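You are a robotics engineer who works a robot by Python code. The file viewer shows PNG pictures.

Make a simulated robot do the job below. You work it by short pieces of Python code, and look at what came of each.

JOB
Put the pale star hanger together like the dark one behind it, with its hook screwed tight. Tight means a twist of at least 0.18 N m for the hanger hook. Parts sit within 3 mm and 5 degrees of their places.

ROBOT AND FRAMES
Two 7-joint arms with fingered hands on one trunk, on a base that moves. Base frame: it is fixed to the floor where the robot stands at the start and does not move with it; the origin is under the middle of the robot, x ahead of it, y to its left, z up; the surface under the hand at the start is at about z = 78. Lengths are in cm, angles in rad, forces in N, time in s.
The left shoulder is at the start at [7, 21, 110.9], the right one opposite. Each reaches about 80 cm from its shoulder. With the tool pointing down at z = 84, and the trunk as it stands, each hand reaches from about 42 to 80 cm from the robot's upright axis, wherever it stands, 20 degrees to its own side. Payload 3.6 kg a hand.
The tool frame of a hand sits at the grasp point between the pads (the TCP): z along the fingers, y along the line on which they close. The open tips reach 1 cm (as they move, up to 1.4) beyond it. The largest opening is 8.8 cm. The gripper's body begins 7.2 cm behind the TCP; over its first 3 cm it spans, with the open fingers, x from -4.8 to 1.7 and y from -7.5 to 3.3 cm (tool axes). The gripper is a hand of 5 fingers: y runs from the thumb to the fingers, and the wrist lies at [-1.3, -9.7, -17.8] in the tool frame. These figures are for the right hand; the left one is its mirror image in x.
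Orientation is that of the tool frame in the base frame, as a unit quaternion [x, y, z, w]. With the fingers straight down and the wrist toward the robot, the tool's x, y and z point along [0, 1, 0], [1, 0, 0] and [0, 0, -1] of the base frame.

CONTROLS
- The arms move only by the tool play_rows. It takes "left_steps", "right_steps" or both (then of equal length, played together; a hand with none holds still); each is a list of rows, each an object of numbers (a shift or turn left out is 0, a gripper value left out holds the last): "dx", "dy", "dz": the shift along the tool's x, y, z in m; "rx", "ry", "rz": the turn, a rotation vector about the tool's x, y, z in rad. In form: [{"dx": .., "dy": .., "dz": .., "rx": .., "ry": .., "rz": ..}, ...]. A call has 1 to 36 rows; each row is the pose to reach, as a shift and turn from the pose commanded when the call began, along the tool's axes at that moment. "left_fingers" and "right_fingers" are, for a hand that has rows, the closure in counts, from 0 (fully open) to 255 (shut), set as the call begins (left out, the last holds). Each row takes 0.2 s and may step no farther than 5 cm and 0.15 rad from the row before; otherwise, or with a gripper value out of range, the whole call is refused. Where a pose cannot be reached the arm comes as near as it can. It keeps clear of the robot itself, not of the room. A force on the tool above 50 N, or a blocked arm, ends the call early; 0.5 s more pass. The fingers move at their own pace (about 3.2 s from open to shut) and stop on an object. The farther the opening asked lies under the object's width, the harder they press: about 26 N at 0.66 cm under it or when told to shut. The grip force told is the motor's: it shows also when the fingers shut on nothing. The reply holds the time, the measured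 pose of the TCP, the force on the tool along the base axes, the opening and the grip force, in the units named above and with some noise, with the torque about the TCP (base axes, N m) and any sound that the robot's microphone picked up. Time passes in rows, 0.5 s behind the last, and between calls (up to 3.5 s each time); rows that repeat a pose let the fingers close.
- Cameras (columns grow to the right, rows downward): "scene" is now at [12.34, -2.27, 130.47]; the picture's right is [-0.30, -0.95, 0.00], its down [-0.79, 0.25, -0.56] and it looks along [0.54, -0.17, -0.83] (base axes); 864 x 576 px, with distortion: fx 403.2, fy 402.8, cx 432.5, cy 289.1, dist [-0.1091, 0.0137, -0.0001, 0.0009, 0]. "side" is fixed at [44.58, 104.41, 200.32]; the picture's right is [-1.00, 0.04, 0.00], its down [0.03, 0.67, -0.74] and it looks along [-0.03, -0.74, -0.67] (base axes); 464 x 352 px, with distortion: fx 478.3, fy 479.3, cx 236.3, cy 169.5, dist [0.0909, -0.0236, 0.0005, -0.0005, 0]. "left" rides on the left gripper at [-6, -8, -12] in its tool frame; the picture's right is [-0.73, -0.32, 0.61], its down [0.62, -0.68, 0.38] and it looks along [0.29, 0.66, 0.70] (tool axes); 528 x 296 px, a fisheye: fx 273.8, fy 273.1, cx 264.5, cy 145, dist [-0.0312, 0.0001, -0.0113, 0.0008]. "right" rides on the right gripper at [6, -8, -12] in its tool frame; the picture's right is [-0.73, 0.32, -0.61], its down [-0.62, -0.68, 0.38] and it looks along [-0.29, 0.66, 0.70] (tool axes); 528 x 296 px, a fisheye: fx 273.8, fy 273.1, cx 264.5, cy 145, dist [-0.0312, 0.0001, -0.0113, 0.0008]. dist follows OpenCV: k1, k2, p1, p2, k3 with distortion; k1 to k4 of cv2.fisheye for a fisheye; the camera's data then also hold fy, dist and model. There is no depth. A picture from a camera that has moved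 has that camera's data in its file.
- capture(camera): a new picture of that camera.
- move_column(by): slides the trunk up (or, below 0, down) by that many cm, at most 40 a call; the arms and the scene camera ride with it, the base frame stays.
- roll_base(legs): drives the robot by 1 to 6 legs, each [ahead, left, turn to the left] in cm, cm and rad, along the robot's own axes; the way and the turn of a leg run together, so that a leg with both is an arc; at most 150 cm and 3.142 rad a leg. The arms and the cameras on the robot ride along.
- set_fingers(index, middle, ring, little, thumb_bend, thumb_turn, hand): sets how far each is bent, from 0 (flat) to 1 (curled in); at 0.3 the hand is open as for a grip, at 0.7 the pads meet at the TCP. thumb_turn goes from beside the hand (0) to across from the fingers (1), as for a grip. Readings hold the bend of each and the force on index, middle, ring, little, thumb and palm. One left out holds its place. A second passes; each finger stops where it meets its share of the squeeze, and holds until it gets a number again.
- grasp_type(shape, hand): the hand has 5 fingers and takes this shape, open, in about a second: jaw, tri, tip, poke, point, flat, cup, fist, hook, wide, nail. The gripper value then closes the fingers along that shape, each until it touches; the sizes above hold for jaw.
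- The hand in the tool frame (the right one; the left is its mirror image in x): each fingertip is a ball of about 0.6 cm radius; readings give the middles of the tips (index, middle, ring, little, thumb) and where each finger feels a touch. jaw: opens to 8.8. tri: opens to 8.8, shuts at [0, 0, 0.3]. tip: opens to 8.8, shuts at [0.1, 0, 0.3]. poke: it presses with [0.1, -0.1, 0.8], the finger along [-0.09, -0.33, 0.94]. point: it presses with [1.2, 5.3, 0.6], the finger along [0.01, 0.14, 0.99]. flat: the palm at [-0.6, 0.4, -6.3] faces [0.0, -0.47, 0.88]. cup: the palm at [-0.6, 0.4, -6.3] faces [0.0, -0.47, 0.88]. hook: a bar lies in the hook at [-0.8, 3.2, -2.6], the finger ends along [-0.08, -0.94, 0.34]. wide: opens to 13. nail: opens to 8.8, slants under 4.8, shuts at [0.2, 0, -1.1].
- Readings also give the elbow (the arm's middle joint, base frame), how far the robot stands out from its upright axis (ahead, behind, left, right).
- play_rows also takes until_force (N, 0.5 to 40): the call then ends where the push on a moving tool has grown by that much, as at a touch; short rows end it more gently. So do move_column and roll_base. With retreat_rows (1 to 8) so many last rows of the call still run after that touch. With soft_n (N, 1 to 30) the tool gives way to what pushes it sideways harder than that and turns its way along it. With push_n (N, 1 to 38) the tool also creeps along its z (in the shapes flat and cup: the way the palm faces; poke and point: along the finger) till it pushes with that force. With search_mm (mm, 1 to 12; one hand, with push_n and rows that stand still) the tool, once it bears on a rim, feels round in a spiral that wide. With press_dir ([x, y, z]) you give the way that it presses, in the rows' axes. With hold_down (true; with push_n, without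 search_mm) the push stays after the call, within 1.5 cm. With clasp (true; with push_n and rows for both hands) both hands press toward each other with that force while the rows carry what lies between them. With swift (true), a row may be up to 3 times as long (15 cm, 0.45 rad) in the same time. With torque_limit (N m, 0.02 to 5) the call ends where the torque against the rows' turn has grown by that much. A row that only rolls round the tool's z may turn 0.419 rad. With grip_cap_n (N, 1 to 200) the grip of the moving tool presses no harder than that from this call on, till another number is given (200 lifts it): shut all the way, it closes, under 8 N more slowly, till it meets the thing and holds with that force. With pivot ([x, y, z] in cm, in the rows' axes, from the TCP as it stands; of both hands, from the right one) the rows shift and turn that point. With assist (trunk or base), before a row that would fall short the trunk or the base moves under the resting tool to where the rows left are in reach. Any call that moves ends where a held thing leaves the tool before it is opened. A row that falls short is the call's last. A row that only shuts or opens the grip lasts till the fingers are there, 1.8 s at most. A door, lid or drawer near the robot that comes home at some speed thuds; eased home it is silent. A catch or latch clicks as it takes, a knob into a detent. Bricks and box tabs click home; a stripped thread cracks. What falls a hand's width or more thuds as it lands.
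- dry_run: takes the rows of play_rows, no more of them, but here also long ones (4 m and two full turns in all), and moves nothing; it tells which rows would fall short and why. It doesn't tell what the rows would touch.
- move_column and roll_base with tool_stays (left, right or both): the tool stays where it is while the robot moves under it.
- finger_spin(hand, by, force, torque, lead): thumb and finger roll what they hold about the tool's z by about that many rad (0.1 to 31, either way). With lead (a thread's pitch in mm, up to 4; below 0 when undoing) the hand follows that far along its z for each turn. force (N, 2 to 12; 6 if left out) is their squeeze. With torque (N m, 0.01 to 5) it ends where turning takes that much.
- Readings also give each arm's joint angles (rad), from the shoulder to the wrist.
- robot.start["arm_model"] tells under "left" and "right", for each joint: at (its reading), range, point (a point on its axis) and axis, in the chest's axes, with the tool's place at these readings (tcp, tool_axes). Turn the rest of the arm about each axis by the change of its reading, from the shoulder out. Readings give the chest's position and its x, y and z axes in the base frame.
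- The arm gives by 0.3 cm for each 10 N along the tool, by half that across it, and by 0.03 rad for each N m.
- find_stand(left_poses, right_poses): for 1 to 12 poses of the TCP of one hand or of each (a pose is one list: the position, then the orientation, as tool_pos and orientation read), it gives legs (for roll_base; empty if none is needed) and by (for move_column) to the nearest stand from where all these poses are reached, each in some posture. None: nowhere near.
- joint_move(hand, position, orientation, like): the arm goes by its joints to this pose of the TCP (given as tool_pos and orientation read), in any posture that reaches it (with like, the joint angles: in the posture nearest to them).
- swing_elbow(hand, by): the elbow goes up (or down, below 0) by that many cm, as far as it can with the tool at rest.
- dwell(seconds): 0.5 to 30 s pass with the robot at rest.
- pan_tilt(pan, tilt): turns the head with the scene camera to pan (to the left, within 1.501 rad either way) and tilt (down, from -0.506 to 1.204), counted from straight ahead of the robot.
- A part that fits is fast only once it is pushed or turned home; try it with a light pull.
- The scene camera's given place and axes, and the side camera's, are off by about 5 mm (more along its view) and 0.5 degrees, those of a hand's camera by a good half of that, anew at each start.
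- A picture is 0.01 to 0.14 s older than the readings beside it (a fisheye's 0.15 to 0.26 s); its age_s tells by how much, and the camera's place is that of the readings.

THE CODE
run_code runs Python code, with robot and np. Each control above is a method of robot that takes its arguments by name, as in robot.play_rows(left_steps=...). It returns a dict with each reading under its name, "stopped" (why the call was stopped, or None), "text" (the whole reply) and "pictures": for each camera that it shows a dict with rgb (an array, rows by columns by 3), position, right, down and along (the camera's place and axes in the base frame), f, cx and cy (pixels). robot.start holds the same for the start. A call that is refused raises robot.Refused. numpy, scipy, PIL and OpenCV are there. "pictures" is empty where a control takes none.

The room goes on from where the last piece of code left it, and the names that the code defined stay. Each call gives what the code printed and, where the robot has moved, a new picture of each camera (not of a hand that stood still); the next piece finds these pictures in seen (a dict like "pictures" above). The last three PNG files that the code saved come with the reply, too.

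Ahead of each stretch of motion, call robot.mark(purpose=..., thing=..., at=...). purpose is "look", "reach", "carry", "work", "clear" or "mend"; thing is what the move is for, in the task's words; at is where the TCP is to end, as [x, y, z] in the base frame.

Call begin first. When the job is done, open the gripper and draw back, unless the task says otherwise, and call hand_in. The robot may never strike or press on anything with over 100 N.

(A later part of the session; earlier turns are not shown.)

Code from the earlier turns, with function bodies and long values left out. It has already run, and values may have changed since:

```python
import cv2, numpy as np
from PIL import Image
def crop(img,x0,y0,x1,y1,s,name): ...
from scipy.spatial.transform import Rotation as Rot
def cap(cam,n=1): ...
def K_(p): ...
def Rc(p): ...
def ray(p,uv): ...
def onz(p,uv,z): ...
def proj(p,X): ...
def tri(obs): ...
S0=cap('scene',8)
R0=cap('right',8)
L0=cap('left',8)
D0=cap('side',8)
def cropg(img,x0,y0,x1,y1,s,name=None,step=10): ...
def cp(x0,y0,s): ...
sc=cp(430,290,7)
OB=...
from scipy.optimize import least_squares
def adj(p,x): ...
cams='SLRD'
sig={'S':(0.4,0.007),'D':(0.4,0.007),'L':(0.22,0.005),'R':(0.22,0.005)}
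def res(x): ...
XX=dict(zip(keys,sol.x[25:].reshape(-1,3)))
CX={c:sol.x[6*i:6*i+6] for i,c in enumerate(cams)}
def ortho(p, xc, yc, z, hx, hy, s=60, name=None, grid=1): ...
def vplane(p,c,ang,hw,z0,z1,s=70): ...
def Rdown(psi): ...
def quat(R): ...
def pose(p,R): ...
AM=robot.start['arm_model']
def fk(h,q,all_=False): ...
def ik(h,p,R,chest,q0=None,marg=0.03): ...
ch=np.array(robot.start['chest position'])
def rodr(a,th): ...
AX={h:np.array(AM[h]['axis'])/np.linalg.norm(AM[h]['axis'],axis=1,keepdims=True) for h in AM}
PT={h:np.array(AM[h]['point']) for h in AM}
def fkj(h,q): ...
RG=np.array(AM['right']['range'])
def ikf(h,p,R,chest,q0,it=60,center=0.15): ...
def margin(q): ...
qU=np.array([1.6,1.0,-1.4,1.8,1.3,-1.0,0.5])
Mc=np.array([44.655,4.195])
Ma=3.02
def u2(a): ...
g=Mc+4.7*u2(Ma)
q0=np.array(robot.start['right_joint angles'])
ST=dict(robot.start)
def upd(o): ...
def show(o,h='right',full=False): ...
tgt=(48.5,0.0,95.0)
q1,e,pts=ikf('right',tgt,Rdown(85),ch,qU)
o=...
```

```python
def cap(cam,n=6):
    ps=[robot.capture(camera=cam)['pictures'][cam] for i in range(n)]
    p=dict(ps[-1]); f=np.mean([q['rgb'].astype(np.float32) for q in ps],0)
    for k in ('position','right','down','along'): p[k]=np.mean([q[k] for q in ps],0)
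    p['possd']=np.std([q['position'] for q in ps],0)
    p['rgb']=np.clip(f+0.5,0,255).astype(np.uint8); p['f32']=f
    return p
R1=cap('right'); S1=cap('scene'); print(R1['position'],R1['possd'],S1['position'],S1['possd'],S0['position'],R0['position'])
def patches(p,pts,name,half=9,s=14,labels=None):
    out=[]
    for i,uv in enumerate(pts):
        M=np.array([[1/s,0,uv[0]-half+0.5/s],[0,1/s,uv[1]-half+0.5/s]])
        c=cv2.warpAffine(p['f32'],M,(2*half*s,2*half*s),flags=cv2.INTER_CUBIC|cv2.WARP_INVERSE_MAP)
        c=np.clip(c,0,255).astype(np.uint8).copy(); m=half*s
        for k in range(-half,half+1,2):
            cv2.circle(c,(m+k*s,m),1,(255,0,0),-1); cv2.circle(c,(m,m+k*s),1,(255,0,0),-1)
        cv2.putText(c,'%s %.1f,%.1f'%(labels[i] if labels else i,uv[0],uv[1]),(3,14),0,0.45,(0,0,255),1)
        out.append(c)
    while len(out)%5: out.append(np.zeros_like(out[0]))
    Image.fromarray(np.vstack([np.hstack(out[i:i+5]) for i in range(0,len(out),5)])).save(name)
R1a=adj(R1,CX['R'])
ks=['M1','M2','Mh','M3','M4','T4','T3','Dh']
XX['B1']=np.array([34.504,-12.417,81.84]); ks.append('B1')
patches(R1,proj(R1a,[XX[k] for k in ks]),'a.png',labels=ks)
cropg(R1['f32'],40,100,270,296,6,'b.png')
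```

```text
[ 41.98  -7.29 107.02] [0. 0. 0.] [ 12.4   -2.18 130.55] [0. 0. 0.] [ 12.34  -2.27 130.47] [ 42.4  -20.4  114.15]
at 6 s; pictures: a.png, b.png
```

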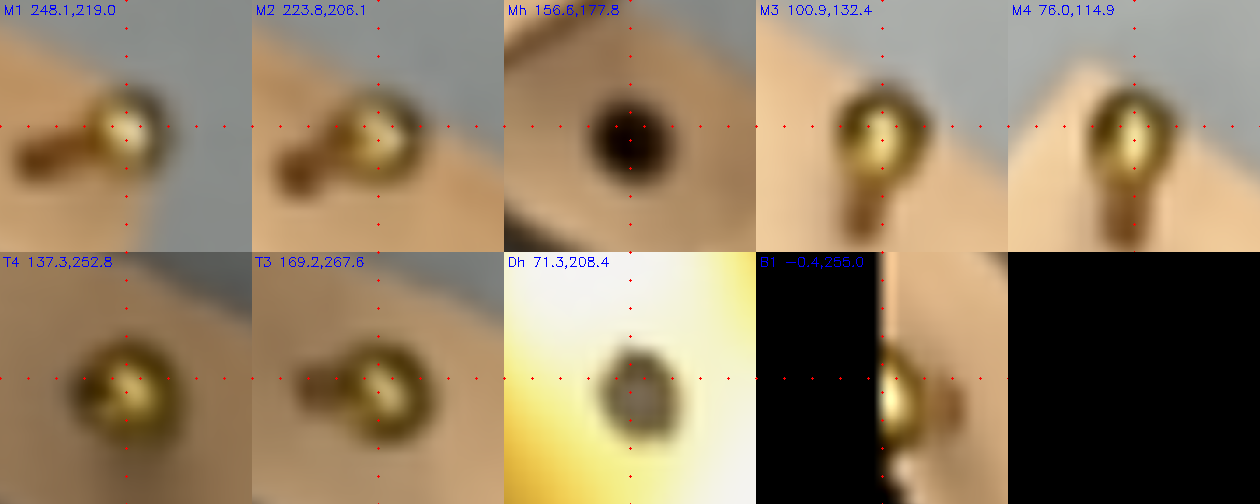

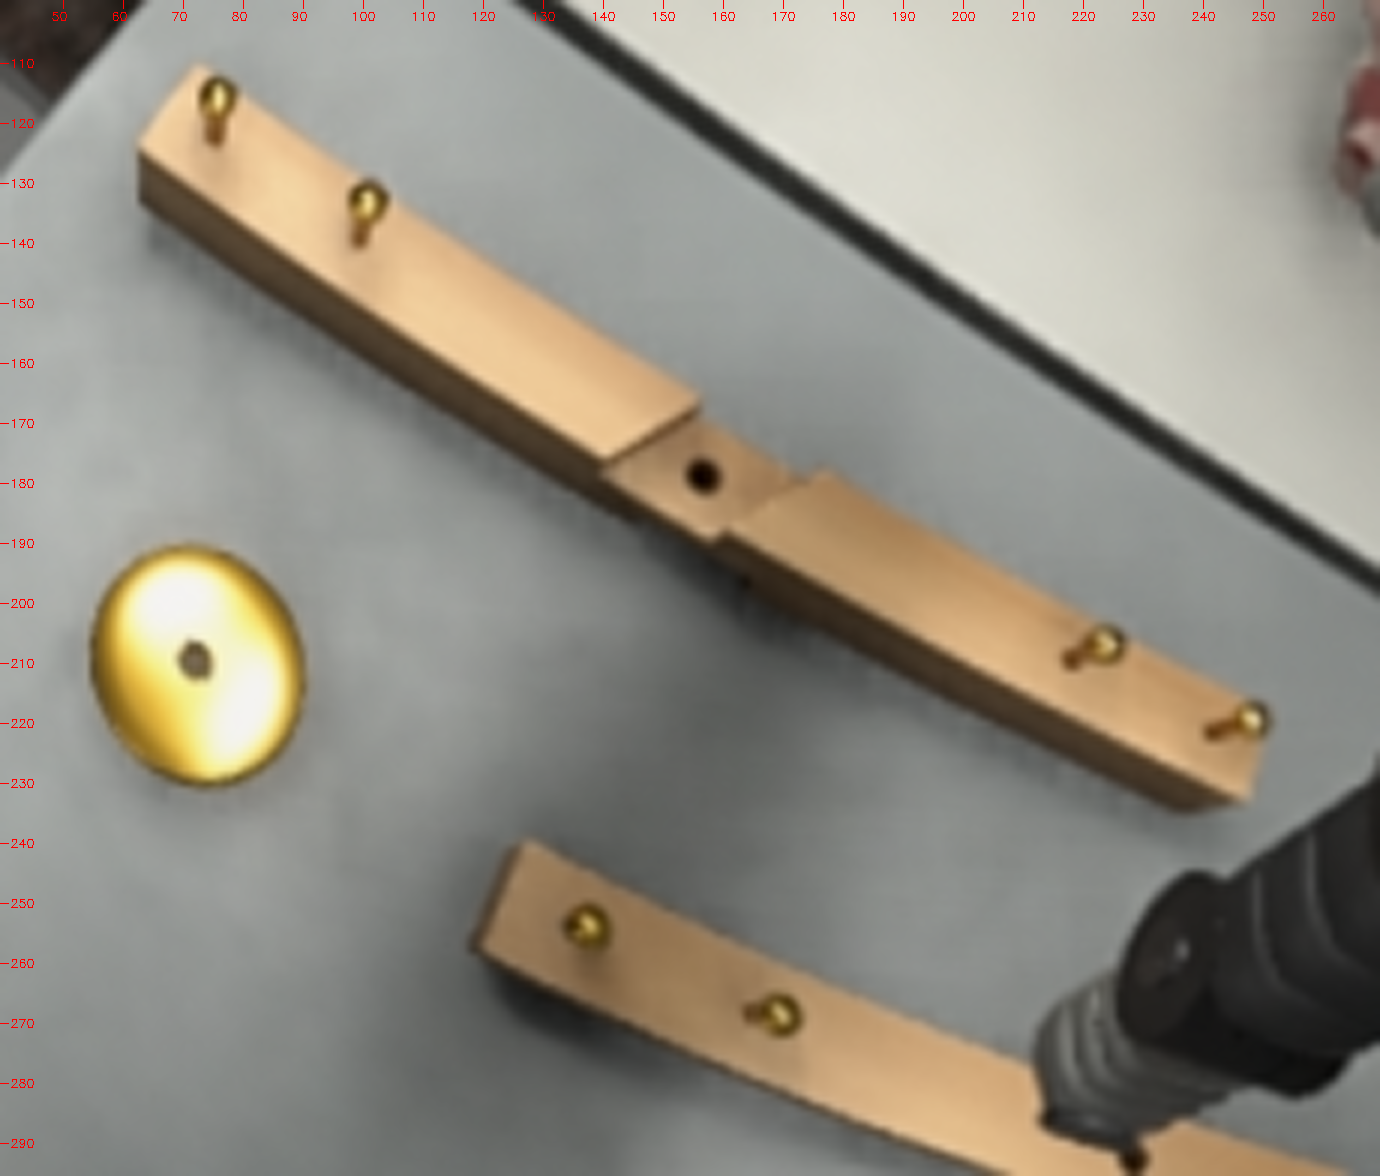

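```python
from scipy.spatial.transform import Slerp
from scipy.interpolate import PchipInterpolator
def meas(h): return np.array(ST[h+'_tool_pos'],float),Rot.from_quat(ST[h+'_orientation']).as_matrix()
CMD={'right':(np.array(tgt,float),Rdown(85)),'left':(np.array([54.1,17.83,107.5]),Rdown(0))}
def torows(h,poses):
    p0,R0_=CMD[h]; rows=[]
    for p,R in poses:
        d=R0_.T@(np.array(p)-p0)/100; w=Rot.from_matrix(R0_.T@R).as_rotvec()
        rows.append(dict(dx=float(d[0]),dy=float(d[1]),dz=float(d[2]),rx=float(w[0]),ry=float(w[1]),rz=float(w[2])))
    return rows
def plan(h,wps,v=3.0,w=0.11,n=None,start=None):
    p0,R0_=start or CMD[h]
    P=np.array([p0]+[np.array(a,float) for a,b in wps]); Rs=Rot.from_matrix([R0_]+[b for a,b in wps])
    seg=np.maximum(np.linalg.norm(np.diff(P,axis=0),axis=1)/v,(Rs[:-1].inv()*Rs[1:]).magnitude()/w)+1e-6
    t=np.r_[0,np.cumsum(seg)]
    fp=PchipInterpolator(t,P); sl=Slerp(t,Rs)
    N=n or max(1,int(np.ceil(t[-1]*1.15)))
    while True:
        u=np.arange(0,N+1)/N; s=np.clip((0.5*u+0.5*(3*u**2-2*u**3))*t[-1],0,t[-1])
        pp=fp(s); rr=sl(s)
        if np.linalg.norm(np.diff(pp,axis=0),axis=1).max()<4.9 and (rr[:-1].inv()*rr[1:]).magnitude().max()<0.147: break
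        N+=1
    return [(pp[i],rr[i].as_matrix()) for i in range(1,N+1)]
def play(h,poses,fingers=None,dry=False,**kw):
    a={h+'_steps':torows(h,poses)}
    if dry:
        o=robot.dry_run(**a); print(o['text']); return o
    if fingers is not None: a[h+'_fingers']=int(fingers)
    o=upd(robot.play_rows(**a,**kw))
    m=meas(h)
    if o['stopped'] or 'push_n' in kw or 'soft_n' in kw:
        CMD[h]=(m[0],poses[-1][1] if Rot.from_matrix(m[1].T@poses[-1][1]).magnitude()<0.012 else m[1])
    else:
        CMD[h]=(np.array(poses[-1][0],float),poses[-1][1])
    print('rows',len(poses),'err',m[0]-poses[-1][0],np.degrees(Rot.from_matrix(m[1]@poses[-1][1].T).as_rotvec()))
    return o
def go(h,wps,fingers=None,v=3.0,w=0.11,n=None,dry=False,**kw): return play(h,plan(h,wps,v,w,n),fingers,dry,**kw)
def P3(xy,z): return np.array([xy[0],xy[1],z],float)
g=Mc+np.array([0,-0.05])+4.6*u2(Ma)
wp=[(P3(g,86),Rdown(93)),(P3(g,80.1),Rdown(93))]
go('right',wp,dry=True)
o=go('right',wp,fingers=120,v=2.5); show(o)
```

```text
every row is in reach
right fingertips at the last pose, as now bent (base frame): [[48.3, 9.2, 79.9], [49.7, 9.4, 79.8], [51.4, 3.9, 84.7], [52.3, 3.8, 85.2], [49.5, -0.6, 80.0]]
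rows 8 err [0.001 0.083 1.2  ] [ 1.257  0.147 -0.136]
t 8.0 stopped: None
  tool_pos [49.25, 4.47, 81.3]
  orientation [-0.025, 1.0, 0.011, -0.001]
  contact_force [-0.5, 0.1, 25.1]
  moment [0.71, 0.2, 0.0]
  width 4.6
  gripper_force 0.1
  bend [0.49, 0.5, 0.95, 0.96, 0.49, 1.0]
  finger forces [20.4, 4.4, 0.1, 0.0, 0.0, 0.1]
  fingertips [[0.67, 2.87, 0.27], [-0.81, 2.93, 0.3], [-2.09, -0.6, -4.77], [-3.14, -0.63, -5.14], [-0.01, -2.94, 0.31]]
  joint angles [1.325, 0.391, -1.6, 1.484, 1.758, -0.869, -0.682]
  chest [0.17, -0.02, 110.81]
  * right_touch [[0.97, 3.01, 0.92], [-0.93, 2.77, 0.85], None, None, None]
  * right joints allow a turn about the tool's z of [2.793, -0.873]
at 8 s; pictures: scene, right, side
```

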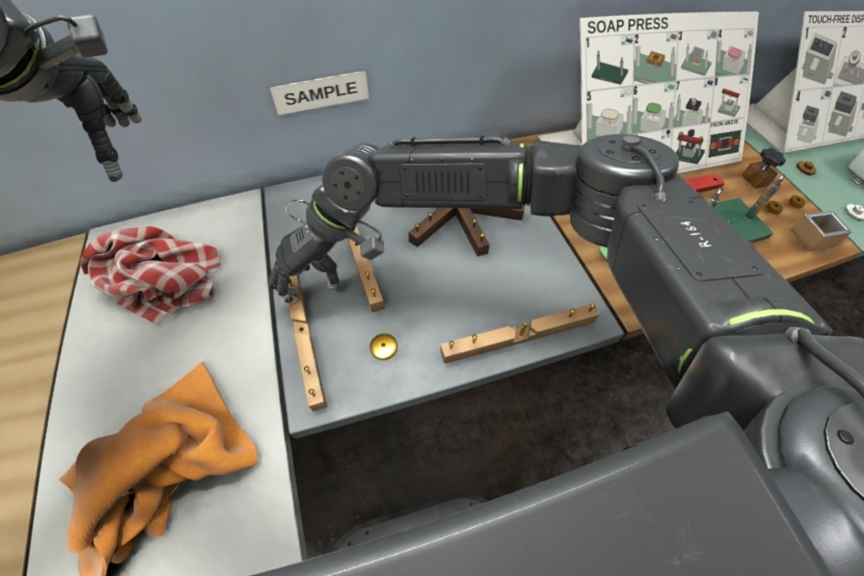

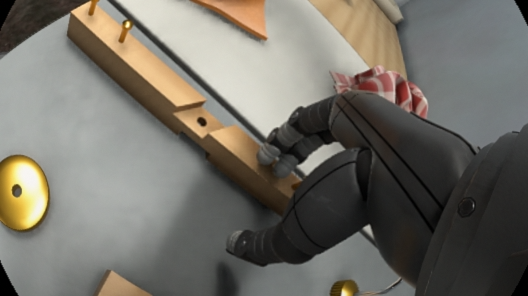

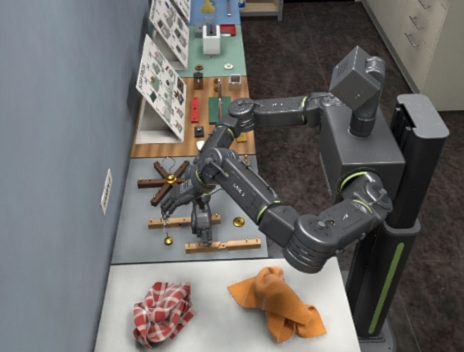

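```python
R2=cap('right'); S2=cap('scene')
print(S2['position'],R2['position'])
R2a=adj(R2,CX['R']); S2a=adj(S2,CX['S'])
Image.fromarray(np.hstack([ortho(S2a,44.5,6.5,80.42,14,4,45),ortho(R2a,44.5,6.5,80.42,14,4,45),ortho(S2a,44.5,6.5,81.84,14,4,45),ortho(R2a,44.5,6.5,81.84,14,4,45)])).save('a.png')
XX['B2']=np.array([34.459,-15.674,81.84]);XX['B3']=np.array([34.146,-30.632,81.84]);XX['B4']=np.array([34.068,-33.939,81.84])
ks=['T3','T4','Dh','B1','B2','B3','B4','Se1','Se2','Sf1']
patches(S2,proj(S2a,[XX[k] for k in ks]),'b.png',labels=ks)
cropg(R2['f32'],40,0,400,296,4,'c.png',20)
```

```text
[ 12.08  -2.22 130.45] [43.83 -3.91 93.23]
at 8 s; pictures: a.png, b.png, c.png
```

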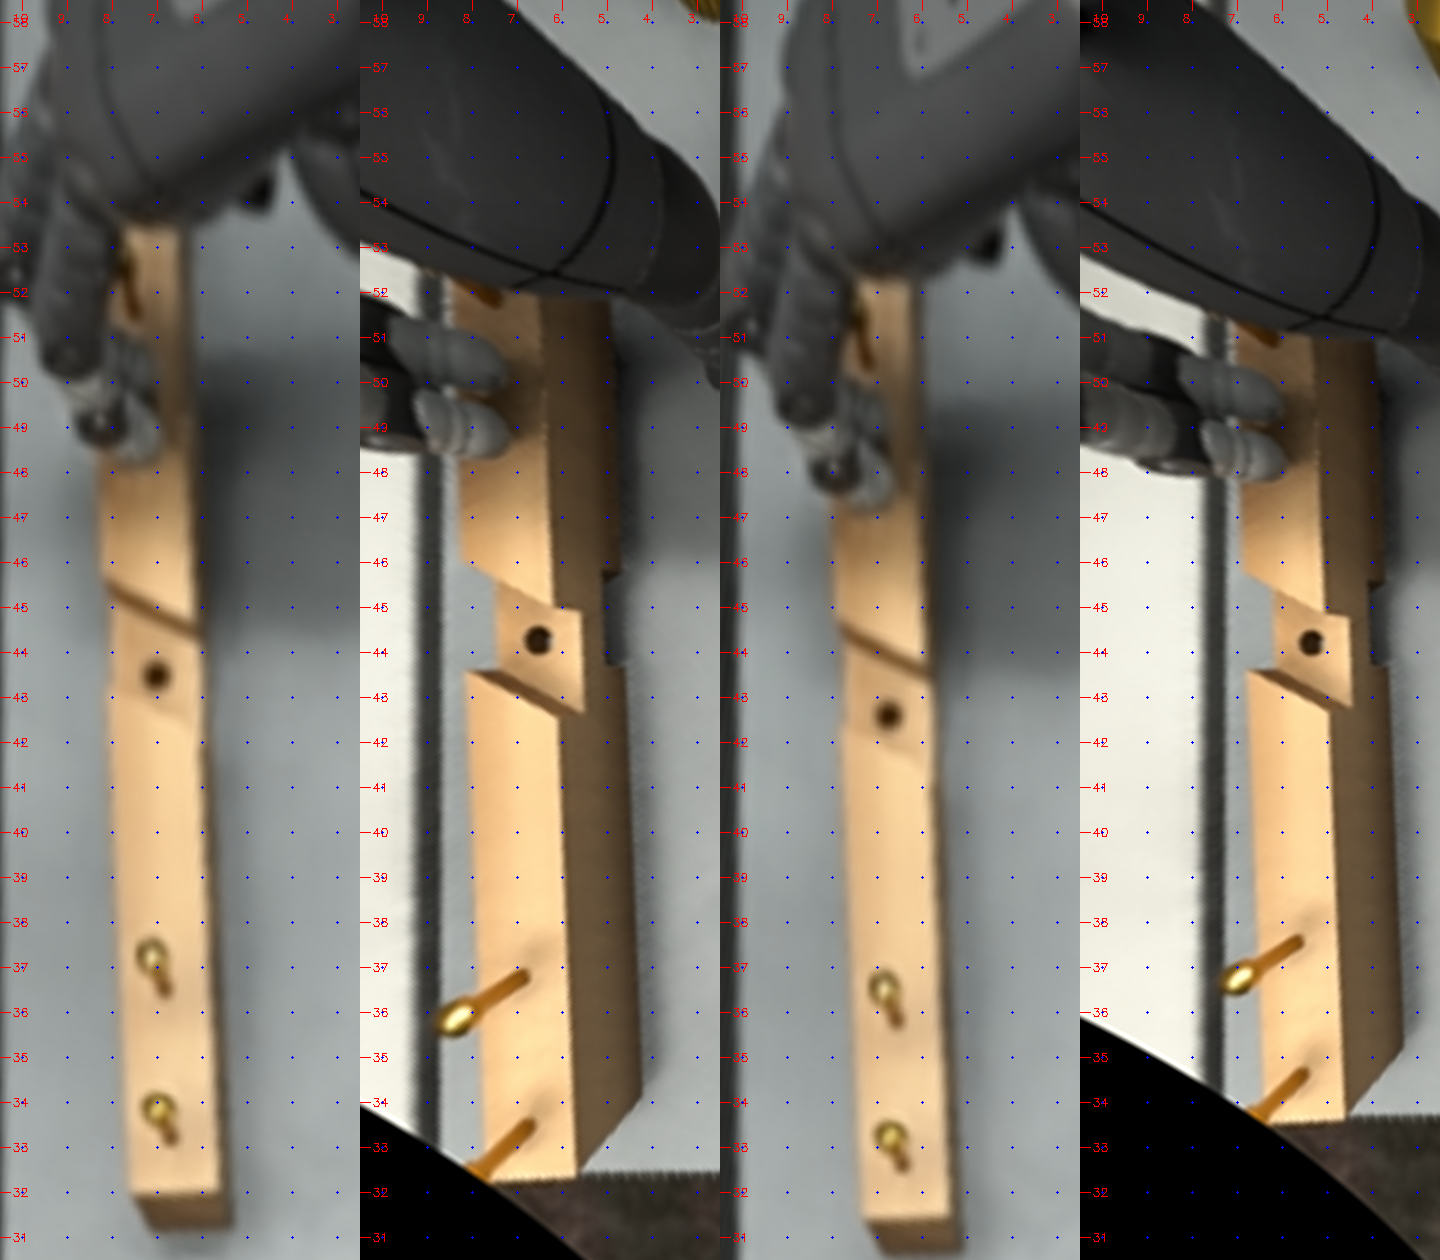

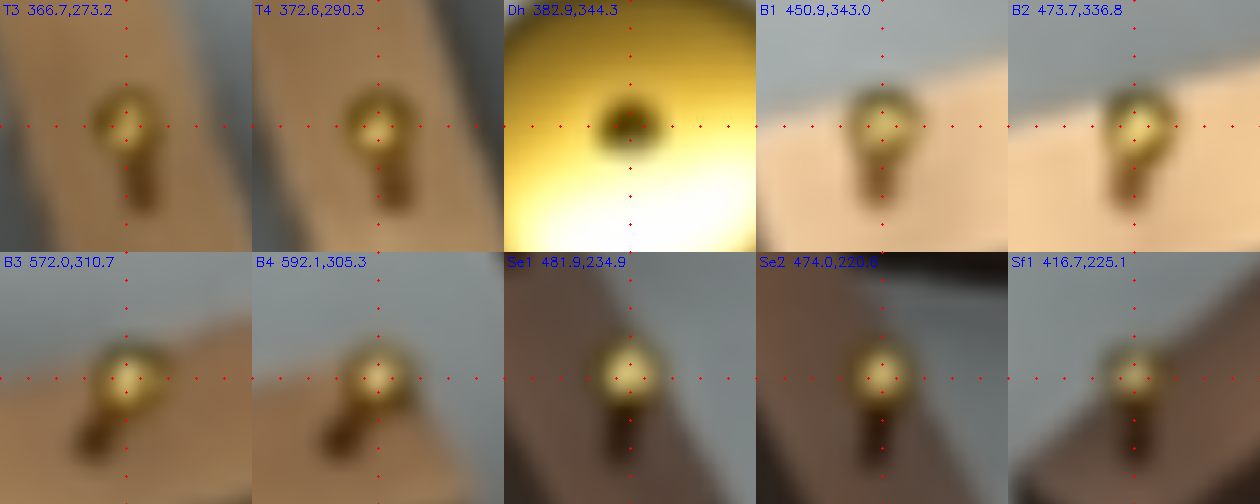

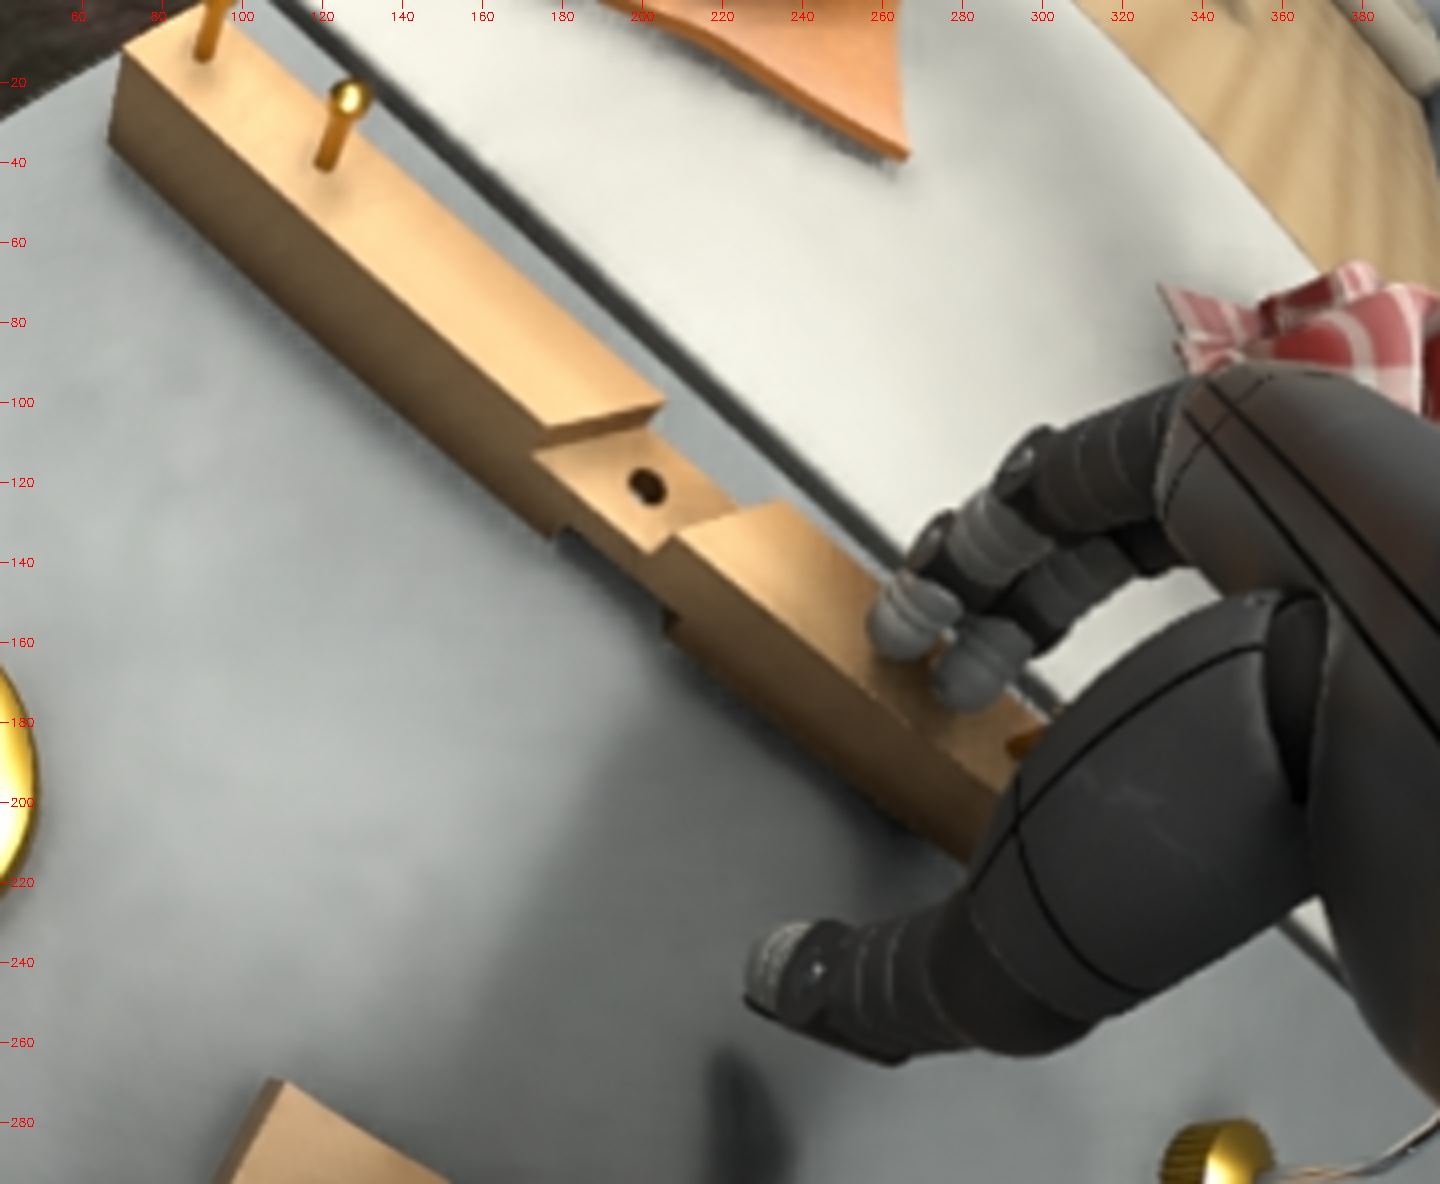

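```python
Mc=np.array([44.15,7.15]); Ma=2.6
g=Mc+4.5*u2(Ma)
robot.mark(purpose='mend',thing='middle bar of the pale hanger',at=[float(g[0]),float(g[1]),79.75])
Rg=Rdown(Ma+90)
poses=[(P3((49.25,4.42),81.6),Rg),(P3((49.2,4.7),82.3),Rg),(P3((48.95,6.0),82.4),Rg),(P3(g-[0,0.15],82.3),Rg),(P3(g,81.5),Rg),(P3(g,80.4),Rg),(P3(g,79.75),Rg)]
o=play('right',poses); show(o)
```

```text
rows 7 err [-0.025 -0.034 -0.04 ] [ 0.003 -0.115  0.15 ]
t 10.0 stopped: None
  tool_pos [48.62, 7.32, 79.71]
  orientation [-0.024, 1.0, 0.0, 0.001]
  contact_force [-0.5, 0.6, -0.5]
  moment [0.01, 0.01, 0.01]
  width 4.64
  gripper_force 0.1
  bend [0.49, 0.49, 0.95, 0.96, 0.48, 1.0]
  finger forces [0.0, 0.0, 0.0, 0.0, 0.0, 0.0]
  fingertips [[0.67, 2.87, 0.27], [-0.78, 2.91, 0.42], [-2.09, -0.6, -4.77], [-3.14, -0.63, -5.14], [-0.01, -2.94, 0.31]]
  joint angles [1.321, 0.305, -1.635, 1.445, 1.709, -0.841, -0.616]
  chest [0.39, 0.17, 110.83]
  * right joints allow a turn about the tool's z of [2.618, -0.873]
at 10 s; pictures: scene, right, side
```

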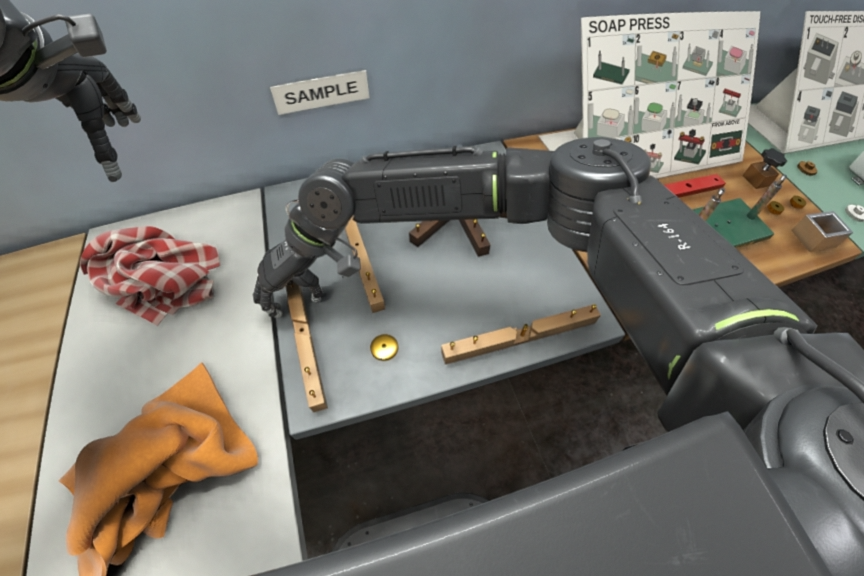

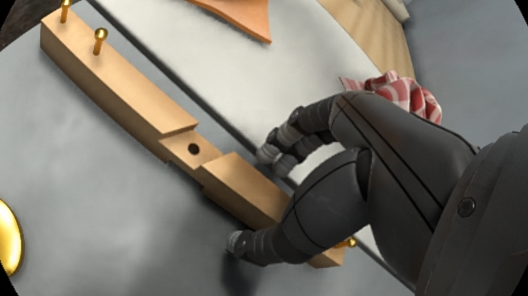

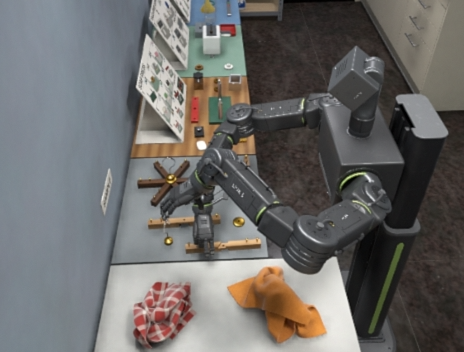

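```python
R3=cap('right'); S3=cap('scene'); R3['tool']=meas('right')
robot.mark(purpose='reach',thing='middle bar of the pale hanger',at=[float(g[0]),float(g[1]),79.75])
o=play('right',[CMD['right']],fingers=255); show(o)
R4=cap('right'); S4=cap('scene'); R4['tool']=meas('right')
cropg(R4['f32'],20,0,380,296,4,'c.png',20)
```

```text
rows 1 err [-0.025 -0.034 -0.08 ] [0.   0.   0.15]
t 12.3 stopped: None
  tool_pos [48.62, 7.32, 79.67]
  orientation [-0.024, 1.0, 0.0, 0.0]
  contact_force [-0.5, -1.3, 0.3]
  moment [0.01, 0.03, 0.01]
  width 1.11
  gripper_force 26.2
  bend [0.65, 0.68, 0.99, 1.0, 0.61, 1.0]
  finger forces [15.0, 9.6, 0.0, 0.1, 24.7, 0.0]
  fingertips [[0.4, 1.1, 0.39], [-1.2, 0.93, 0.16], [-2.08, -0.63, -5.15], [-3.11, -0.61, -5.6], [0.14, -1.63, 0.2]]
  joint angles [1.321, 0.305, -1.635, 1.445, 1.709, -0.841, -0.618]
  chest [0.4, 0.17, 110.83]
  * left_mean force [-0.07, -0.27, 0.01]
  * right_mean force [0.04, 0.09, 0.0]
  * right_touch [[0.53, 0.89, 0.41], [-1.01, 0.53, 0.2], None, None, [-0.02, -1.28, 0.21]]
  * right joints allow a turn about the tool's z of [2.618, -0.873]
at 12 s; pictures: scene, right, side, c.png
```

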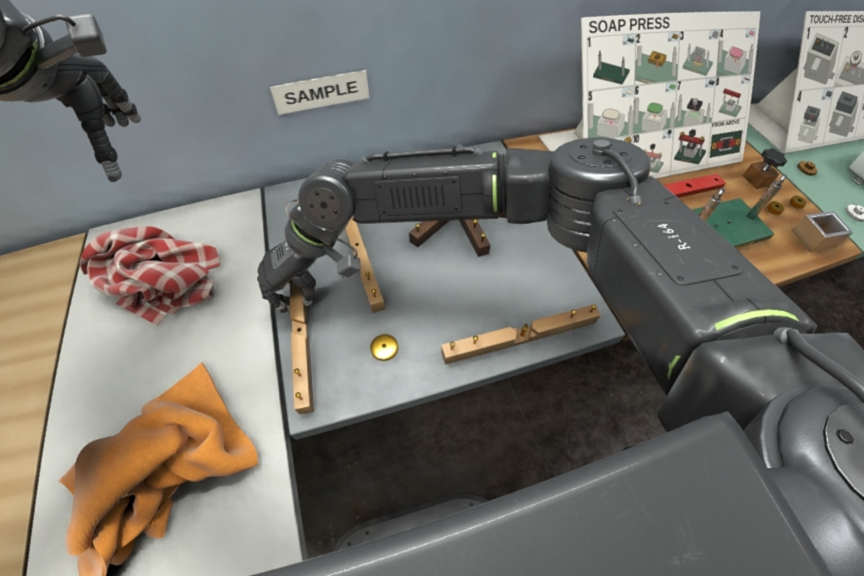

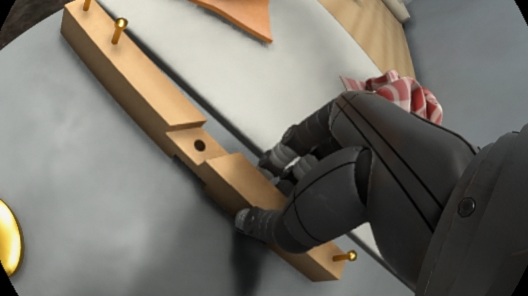

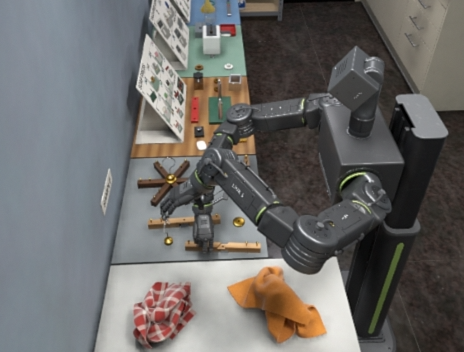

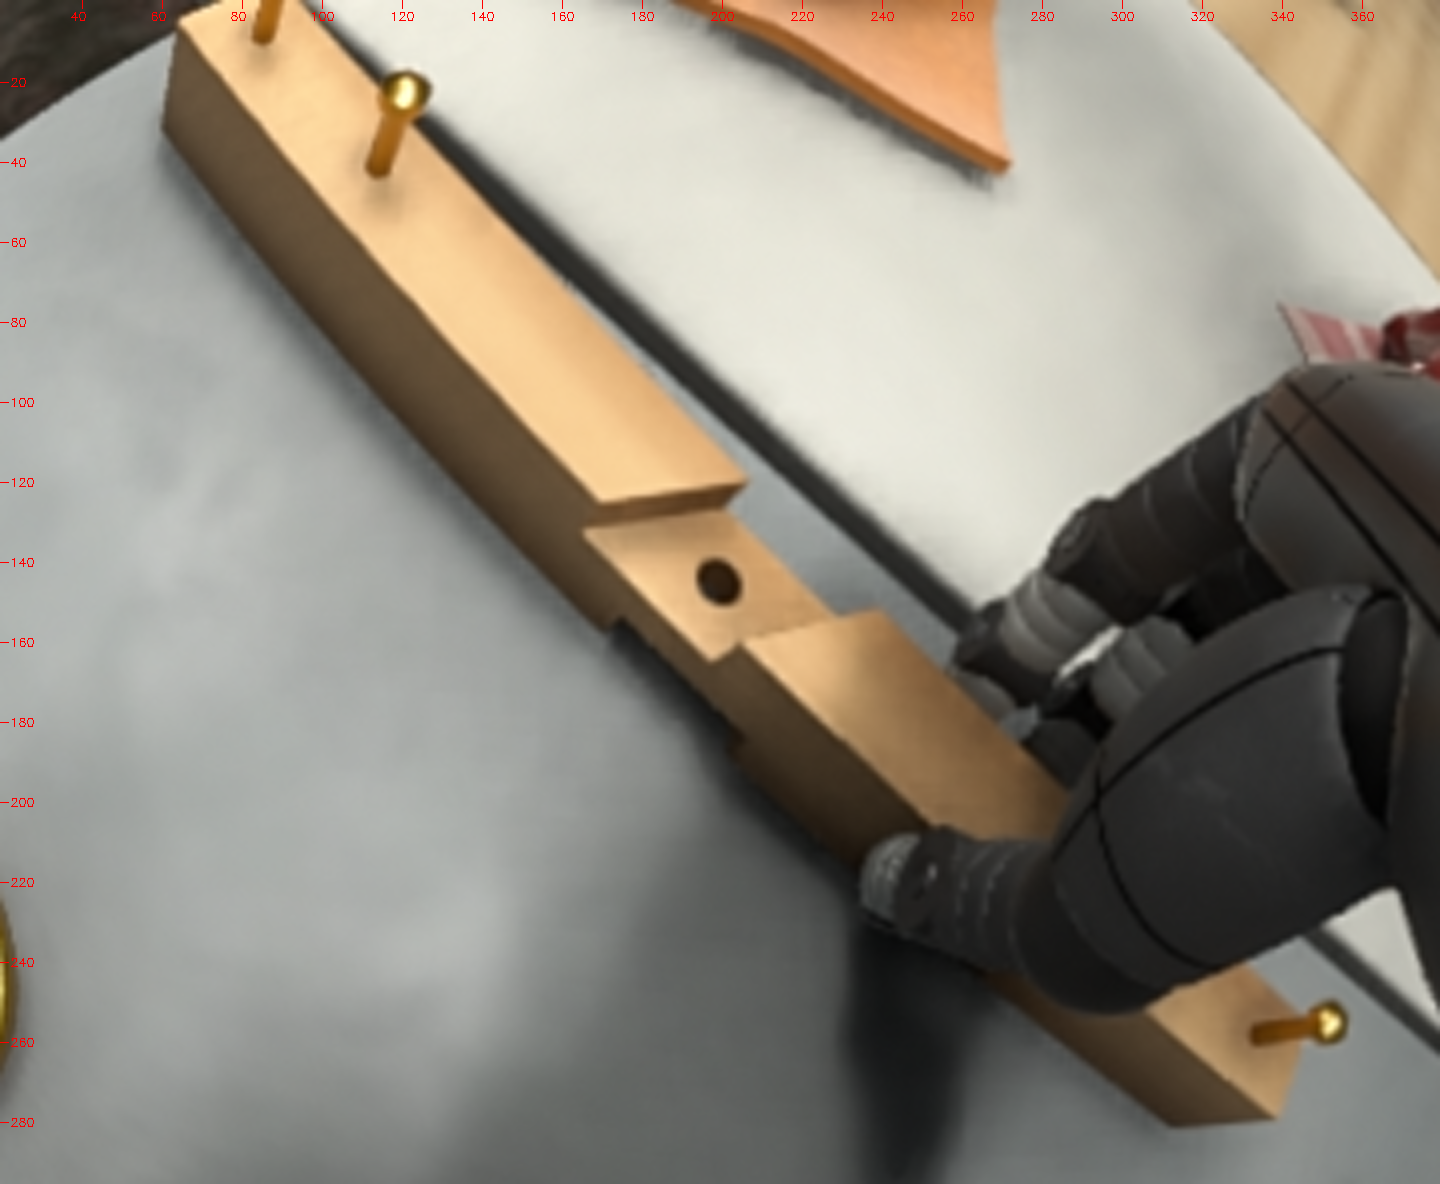

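```python
from scipy.ndimage import map_coordinates
G=dict(L=12.0,W=1.0,H=2.25,wn=2.06,p1=7.48,p2=10.77,hp=3.65,rb=0.33,rh=0.3,hs=3.6)
def bar_pts(G):
    L,W,H,wn=G['L'],G['W'],G['H'],G['wn']; c=wn/2/np.sin(np.pi/3); t=W/np.tan(np.pi/3)
    d={}
    for nx,sx in (('n',-1),('f',1)):
        for ny,sy in (('r',-1),('l',1)):
            d[nx+ny+'t']=(sx*L,sy*W,H); d[nx+ny+'b']=(sx*L,sy*W,0)
            d['N'+nx+ny+'t']=(sy*t+sx*c,sy*W,H); d['N'+nx+ny+'f']=(sy*t+sx*c,sy*W,2*H/3)
            d['U'+nx+ny+'b']=(-sy*t+sx*c,sy*W,0)
    d['h']=(0,0,2*H/3); d['ht']=(0,0,H)
    d['1']=(G['p2'],0,G['hp']);d['2']=(G['p1'],0,G['hp']);d['3']=(-G['p1'],0,G['hp']);d['4']=(-G['p2'],0,G['hp'])
    return {k:np.array(v,float) for k,v in d.items()}
def Rz(a): return Rot.from_euler('z',a,degrees=True).as_matrix()
r4=cp(20,0,4); r2=cp(40,0,4); r1=cp(40,100,6)
VW={'S0':(S0,'S'),'L0':(L0,'L'),'R0':(R0,'R'),'D0':(D0,'D'),'R1':(R1,'R'),'R2':(R2,'R'),'S2':(S2,'S'),'R4':(R4,'R')}
OBS=[]  # view, body, point, uv
for k,o_ in OB.items():
    for c,uv in o_.items():
        if k[0]=='T': OBS.append((c+'0','T','ht' if k[1]=='h' else k[1],uv))
        elif k[0]=='M': OBS.append((c+'0','M0',k[1],uv))
        elif k[0]=='S':
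            b={'a':'Sa','d':'Sa','b':'Sb','e':'Sb','c':'Sc','f':'Sc'}[k[1]]
            OBS.append((c+'0',b,k[2] if k[1] in 'abc' else {'1':'4','2':'3'}[k[2]],uv))
for n,uv in zip('1234',[sc(151,381),sc(311,338),sc(1000,154),sc(1141,116)]): OBS.append(('S0','B',n,uv))
for n,uv in {'1':(248.1,219.5),'2':(223.7,206.9),'h':(156.7,178.9),'3':(100.9,132.9),'4':(75.8,115.6),'nrt':r1(138,148),'nrb':r1(140,203),'Nnrt':r1(607,459),'Nnlt':r1(701,398),'Nfrt':r1(724,530),'Nflt':r1(826,469),'frt':r1(1249,799)}.items(): OBS.append(('R1','M0',n,uv))
for n,uv in {'4':(137.5,254.0),'3':(169.5,268.7)}.items(): OBS.append(('R1','T',n,uv))
for n,uv in {'3':r2(349,99),'h':r2(647,486),'nrt':r2(123,47),'nrb':r2(108,143),'Nnrt':r2(549,428),'Nnlt':r2(667,401),'Nnrf':r2(532,455),'Nfrf':r2(650,554),'Nfrt':r2(674,533),'Nflt':r2(783,499),'Unrb':r2(550,542),'Ufrb':r2(667,641)}.items(): OBS.append(('R2','M1',n,uv))
for n,X in {'3':(36.52,6.84,81.84),'4':(33.22,6.71,81.84)}.items(): OBS.append(('S2','M1',n,tuple(proj(S2a,X)[0])))
for b,n,uv in [('T','3',(366.6,273.2)),('T','4',(372.6,290.3)),('B','1',(450.9,342.9)),('B','2',(473.9,336.7)),('B','3',(572.2,310.7)),('B','4',(592.1,305.3))]: OBS.append(('S2',b,n,uv))
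for n,uv in {'3':r4(406,93),'1':r4(1327,1022),'h':r4(718,582),'nrt':r4(179,19),'nrb':r4(162,128),'Nnrt':r4(603,504),'Nnlt':r4(749,481),'Nnrf':r4(582,529),'Nfrf':r4(711,663),'Nfrt':r4(739,644),'Nflt':r4(877,609),'Unrb':r4(607,634),'frt':r4(1277,1118),'frb':r4(1173,1127)}.items(): OBS.append(('R4','M2',n,uv))
BD={'T':(56.7,-3.66,3),'M0':(44.65,4.2,3),'M1':(44.15,7.15,2.6),'M2':(44.2,7.4,-4),'B':(34.3,-23.2,88.8),'Sa':(62.2,-23.1,61.7),'Sb':(62.2,-23.1,1.7),'Sc':(62.2,-23.1,-58.3)}
gk=['L','W','H','wn','p1','p2','hp']
ZT=78.15
def BA():
    global CX,ZT,VA
    vs=list(VW); bs=list(BD)
    def unpack(x):
        i=0; cx={c:x[6*j:6*j+6] for j,c in enumerate(cams)}; i=24
        vx={v:x[i+6*j:i+6*j+6] for j,v in enumerate(vs)}; i+=6*len(vs)
        bx={b:x[i+3*j:i+3*j+3] for j,b in enumerate(bs)}; i+=3*len(bs)
        g_=dict(G); g_.update(zip(gk,x[i:i+len(gk)])); return cx,vx,bx,g_,x[-1]
    byv={v:[o_ for o_ in OBS if o_[0]==v] for v in vs}
    def f(x):
        cx,vx,bx,g_,zt=unpack(x); bp=bar_pts(g_); out=[]; RB={b:rodr([0,0,1],np.radians(bx[b][2])) for b in bs}
        for v in vs:
            c=adj(VW[v][0],cx[VW[v][1]]+vx[v])
            X=[RB[b]@bp[n]+[bx[b][0],bx[b][1],zt] for _,b,n,uv in byv[v]]
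            out+=list(((proj(c,X)-[o_[3] for o_ in byv[v]])/0.3).ravel())
        for v in vs: out+=list(vx[v][:3]/0.04)+list(vx[v][3:]/0.0015)
        for c in cams: out+=list(cx[c][:3]/sig[c][0])+list(cx[c][3:]/sig[c][1])
        return np.array(out)
    x0=np.r_[np.concatenate([CX[c] for c in cams]),np.zeros(6*len(vs)),np.concatenate([BD[b] for b in bs]),[G[k] for k in gk],ZT]
    s=least_squares(f,x0,loss='soft_l1',f_scale=2)
    cx,vx,bx,g_,zt=unpack(s.x); CX=cx; ZT=zt; G.update(g_); BD.update(bx)
    VA={v:adj(VW[v][0],cx[VW[v][1]]+vx[v]) for v in vs}
    sd=np.sqrt(np.diag(np.linalg.inv(s.jac.T@s.jac)))
    print('cost',s.cost,'maxres px',np.abs(s.fun[:2*len(OBS)]).max()*0.3,'zt',zt,sd[-1]); print({k:round(float(v),3) for k,v in G.items()})
    for c in cams: print(c,cx[c][:3],cx[c][3:]*1000)
    print('sdR',sd[12:18])
    for b in bs: print(b,bx[b])
    for v in vs: print(v,vx[v][:3],vx[v][3:]*1000)
BA()
```

```text
cost 65.09753756397467 maxres px 1.3789640246769181 zt 78.13635394970251 0.1814204311096428
{'L': 11.937, 'W': 0.973, 'H': 2.298, 'wn': 2.103, 'p1': 7.477, 'p2': 10.763, 'hp': 3.781, 'rb': 0.33, 'rh': 0.3, 'hs': 3.6}
S [ 0.193 -0.43  -0.072] [ 6.382 -1.723  7.699]
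L [-0.093 -0.065  0.071] [-1.638  2.337  0.45 ]
R [-0.15  -0.067  0.053] [ 2.42   3.386 -0.678]
D [-0.09  -0.045  0.13 ] [ 0.216 -3.654 -1.812]
sdR [0.114 0.098 0.123 0.002 0.002 0.002]
T [56.792 -3.599  3.072]
M0 [44.717  4.251  3.115]
M1 [44.144  7.199  2.301]
M2 [44.264  7.515 -4.311]
B [ 34.4   -23.106  88.792]
Sa [ 62.2   -23.032  61.721]
Sb [ 62.197 -23.019   1.761]
Sc [ 62.21  -23.042 -58.28 ]
S0 [ 0.006  0.    -0.009] [0.248 0.032 0.893]
L0 [-0.003 -0.002  0.002] [-0.146  0.205  0.04 ]
R0 [-0.005  0.004 -0.001] [0.312 0.617 0.071]
D0 [-0.001 -0.     0.001] [ 0.01  -0.163 -0.083]
R1 [0.057 0.013 0.002] [ 0.535 -1.126 -0.14 ]
R2 [-0.075 -0.013  0.011] [-0.188  2.115 -0.158]
S2 [-0.004 -0.004  0.008] [ 0.019 -0.11  -0.556]
R4 [ 0.009 -0.005 -0.01 ] [-0.443 -1.049  0.166]
at 12 s; pictures: none, as the robot has not moved
```

```python
def held_from(h,pw,Rw):
    p,R=meas(h); return R.T@(pw-p),R.T@Rw
def tool_for(held,pw,Rw):
    R=Rw@held[1].T; return pw-R@held[0],R
HM=held_from('right',P3(BD['M2'],ZT),Rz(BD['M2'][2])); print(HM)
Bc=BD['B'][:2].copy(); Ba=BD['B'][2]
pf,Rf=tool_for(HM,P3(Bc,ZT),Rz(Ba-120)); print(pf)
robot.mark(purpose='carry',thing='middle bar of the pale hanger',at=[float(v) for v in pf])
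p0,R0_=CMD['right']
wp=[(p0+[0,0,3],R0_),(p0+[-0.7,-2,7],R0_),(pf+[0.5,1.5,7.5],Rf),(pf+[0,0,5.5],Rf)]
poses=plan('right',wp,v=2.2)
play('right',poses+[(pf,Rf)],dry=True)
o=play('right',poses); show(o)
```

```text
(array([4.342, 0.403, 1.534]), array([[-0.992, -0.123,  0.   ],
       [-0.123,  0.992,  0.   ],
       [ 0.   ,  0.   , -1.   ]]))
[ 38.197 -25.25   79.67 ]
every row is in reach
right fingertips at the last pose, as now bent (base frame): [[38.3, -24.1, 79.3], [39.7, -24.9, 79.5], [39.9, -26.7, 84.9], [40.8, -27.1, 85.3], [37.4, -26.7, 79.5]]
rows 22 err [ 0.063 -0.04  -0.03 ] [ 0.112 -0.024  0.022]
t 18.0 stopped: None
  tool_pos [38.26, -25.29, 85.14]
  orientation [0.209, 0.978, 0.001, 0.0]
  contact_force [-0.2, -1.0, -1.4]
  moment [0.04, -0.01, -0.01]
  width 0.85
  gripper_force 25.9
  bend [0.65, 0.67, 1.0, 1.0, 0.6, 1.0]
  finger forces [13.5, 12.4, 0.0, 0.0, 26.9, 0.0]
  fingertips [[0.81, 1.03, 0.38], [-0.68, 0.98, 0.27], [-2.2, -0.38, -5.61], [-3.08, -0.54, -5.93], [0.14, -1.63, 0.2]]
  joint angles [1.381, 1.492, -1.653, 2.206, 1.742, -0.785, -0.592]
  chest [0.29, -0.15, 110.76]
  * right_touch [[0.71, 0.72, 0.42], [-0.76, 0.71, 0.28], None, None, [0.13, -1.24, 0.17]]
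  * right joints allow a turn about the tool's z of [0.873, -2.269]
at 18 s; pictures: scene, right, side
```

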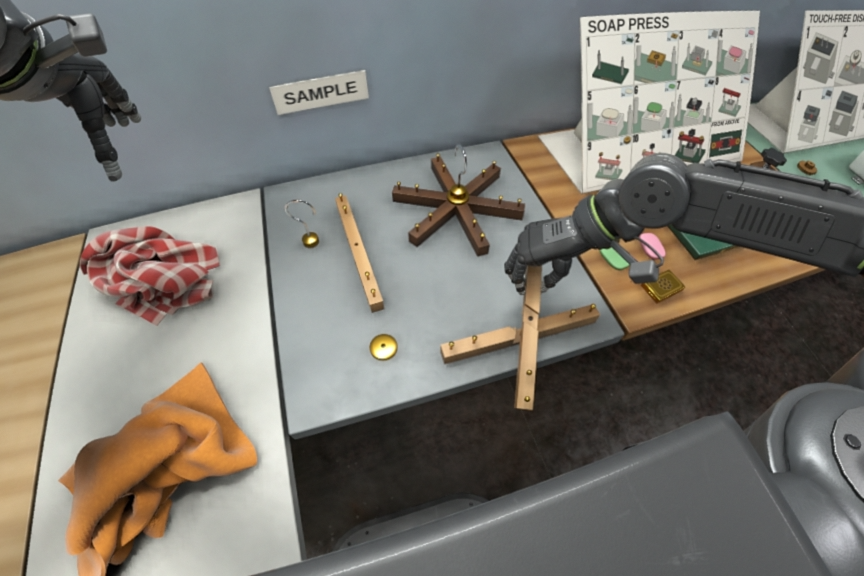

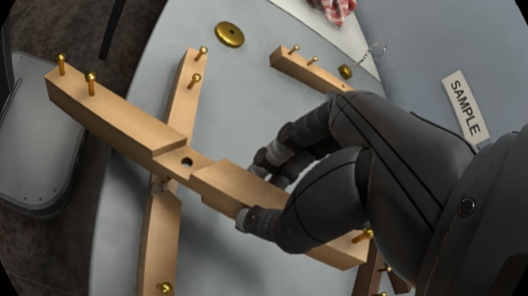

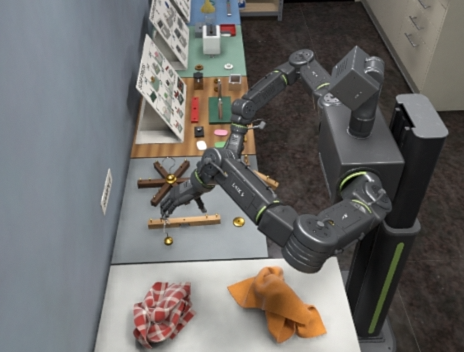

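```python
R5=cap('right'); S5=cap('scene'); R5['tool']=meas('right')
cropg(R5['f32'],30,20,390,296,4,'a.png',20)
cropg(S5['f32'],435,260,605,415,7,'b.png',10)
```

```text
at 18 s; pictures: a.png, b.png
```

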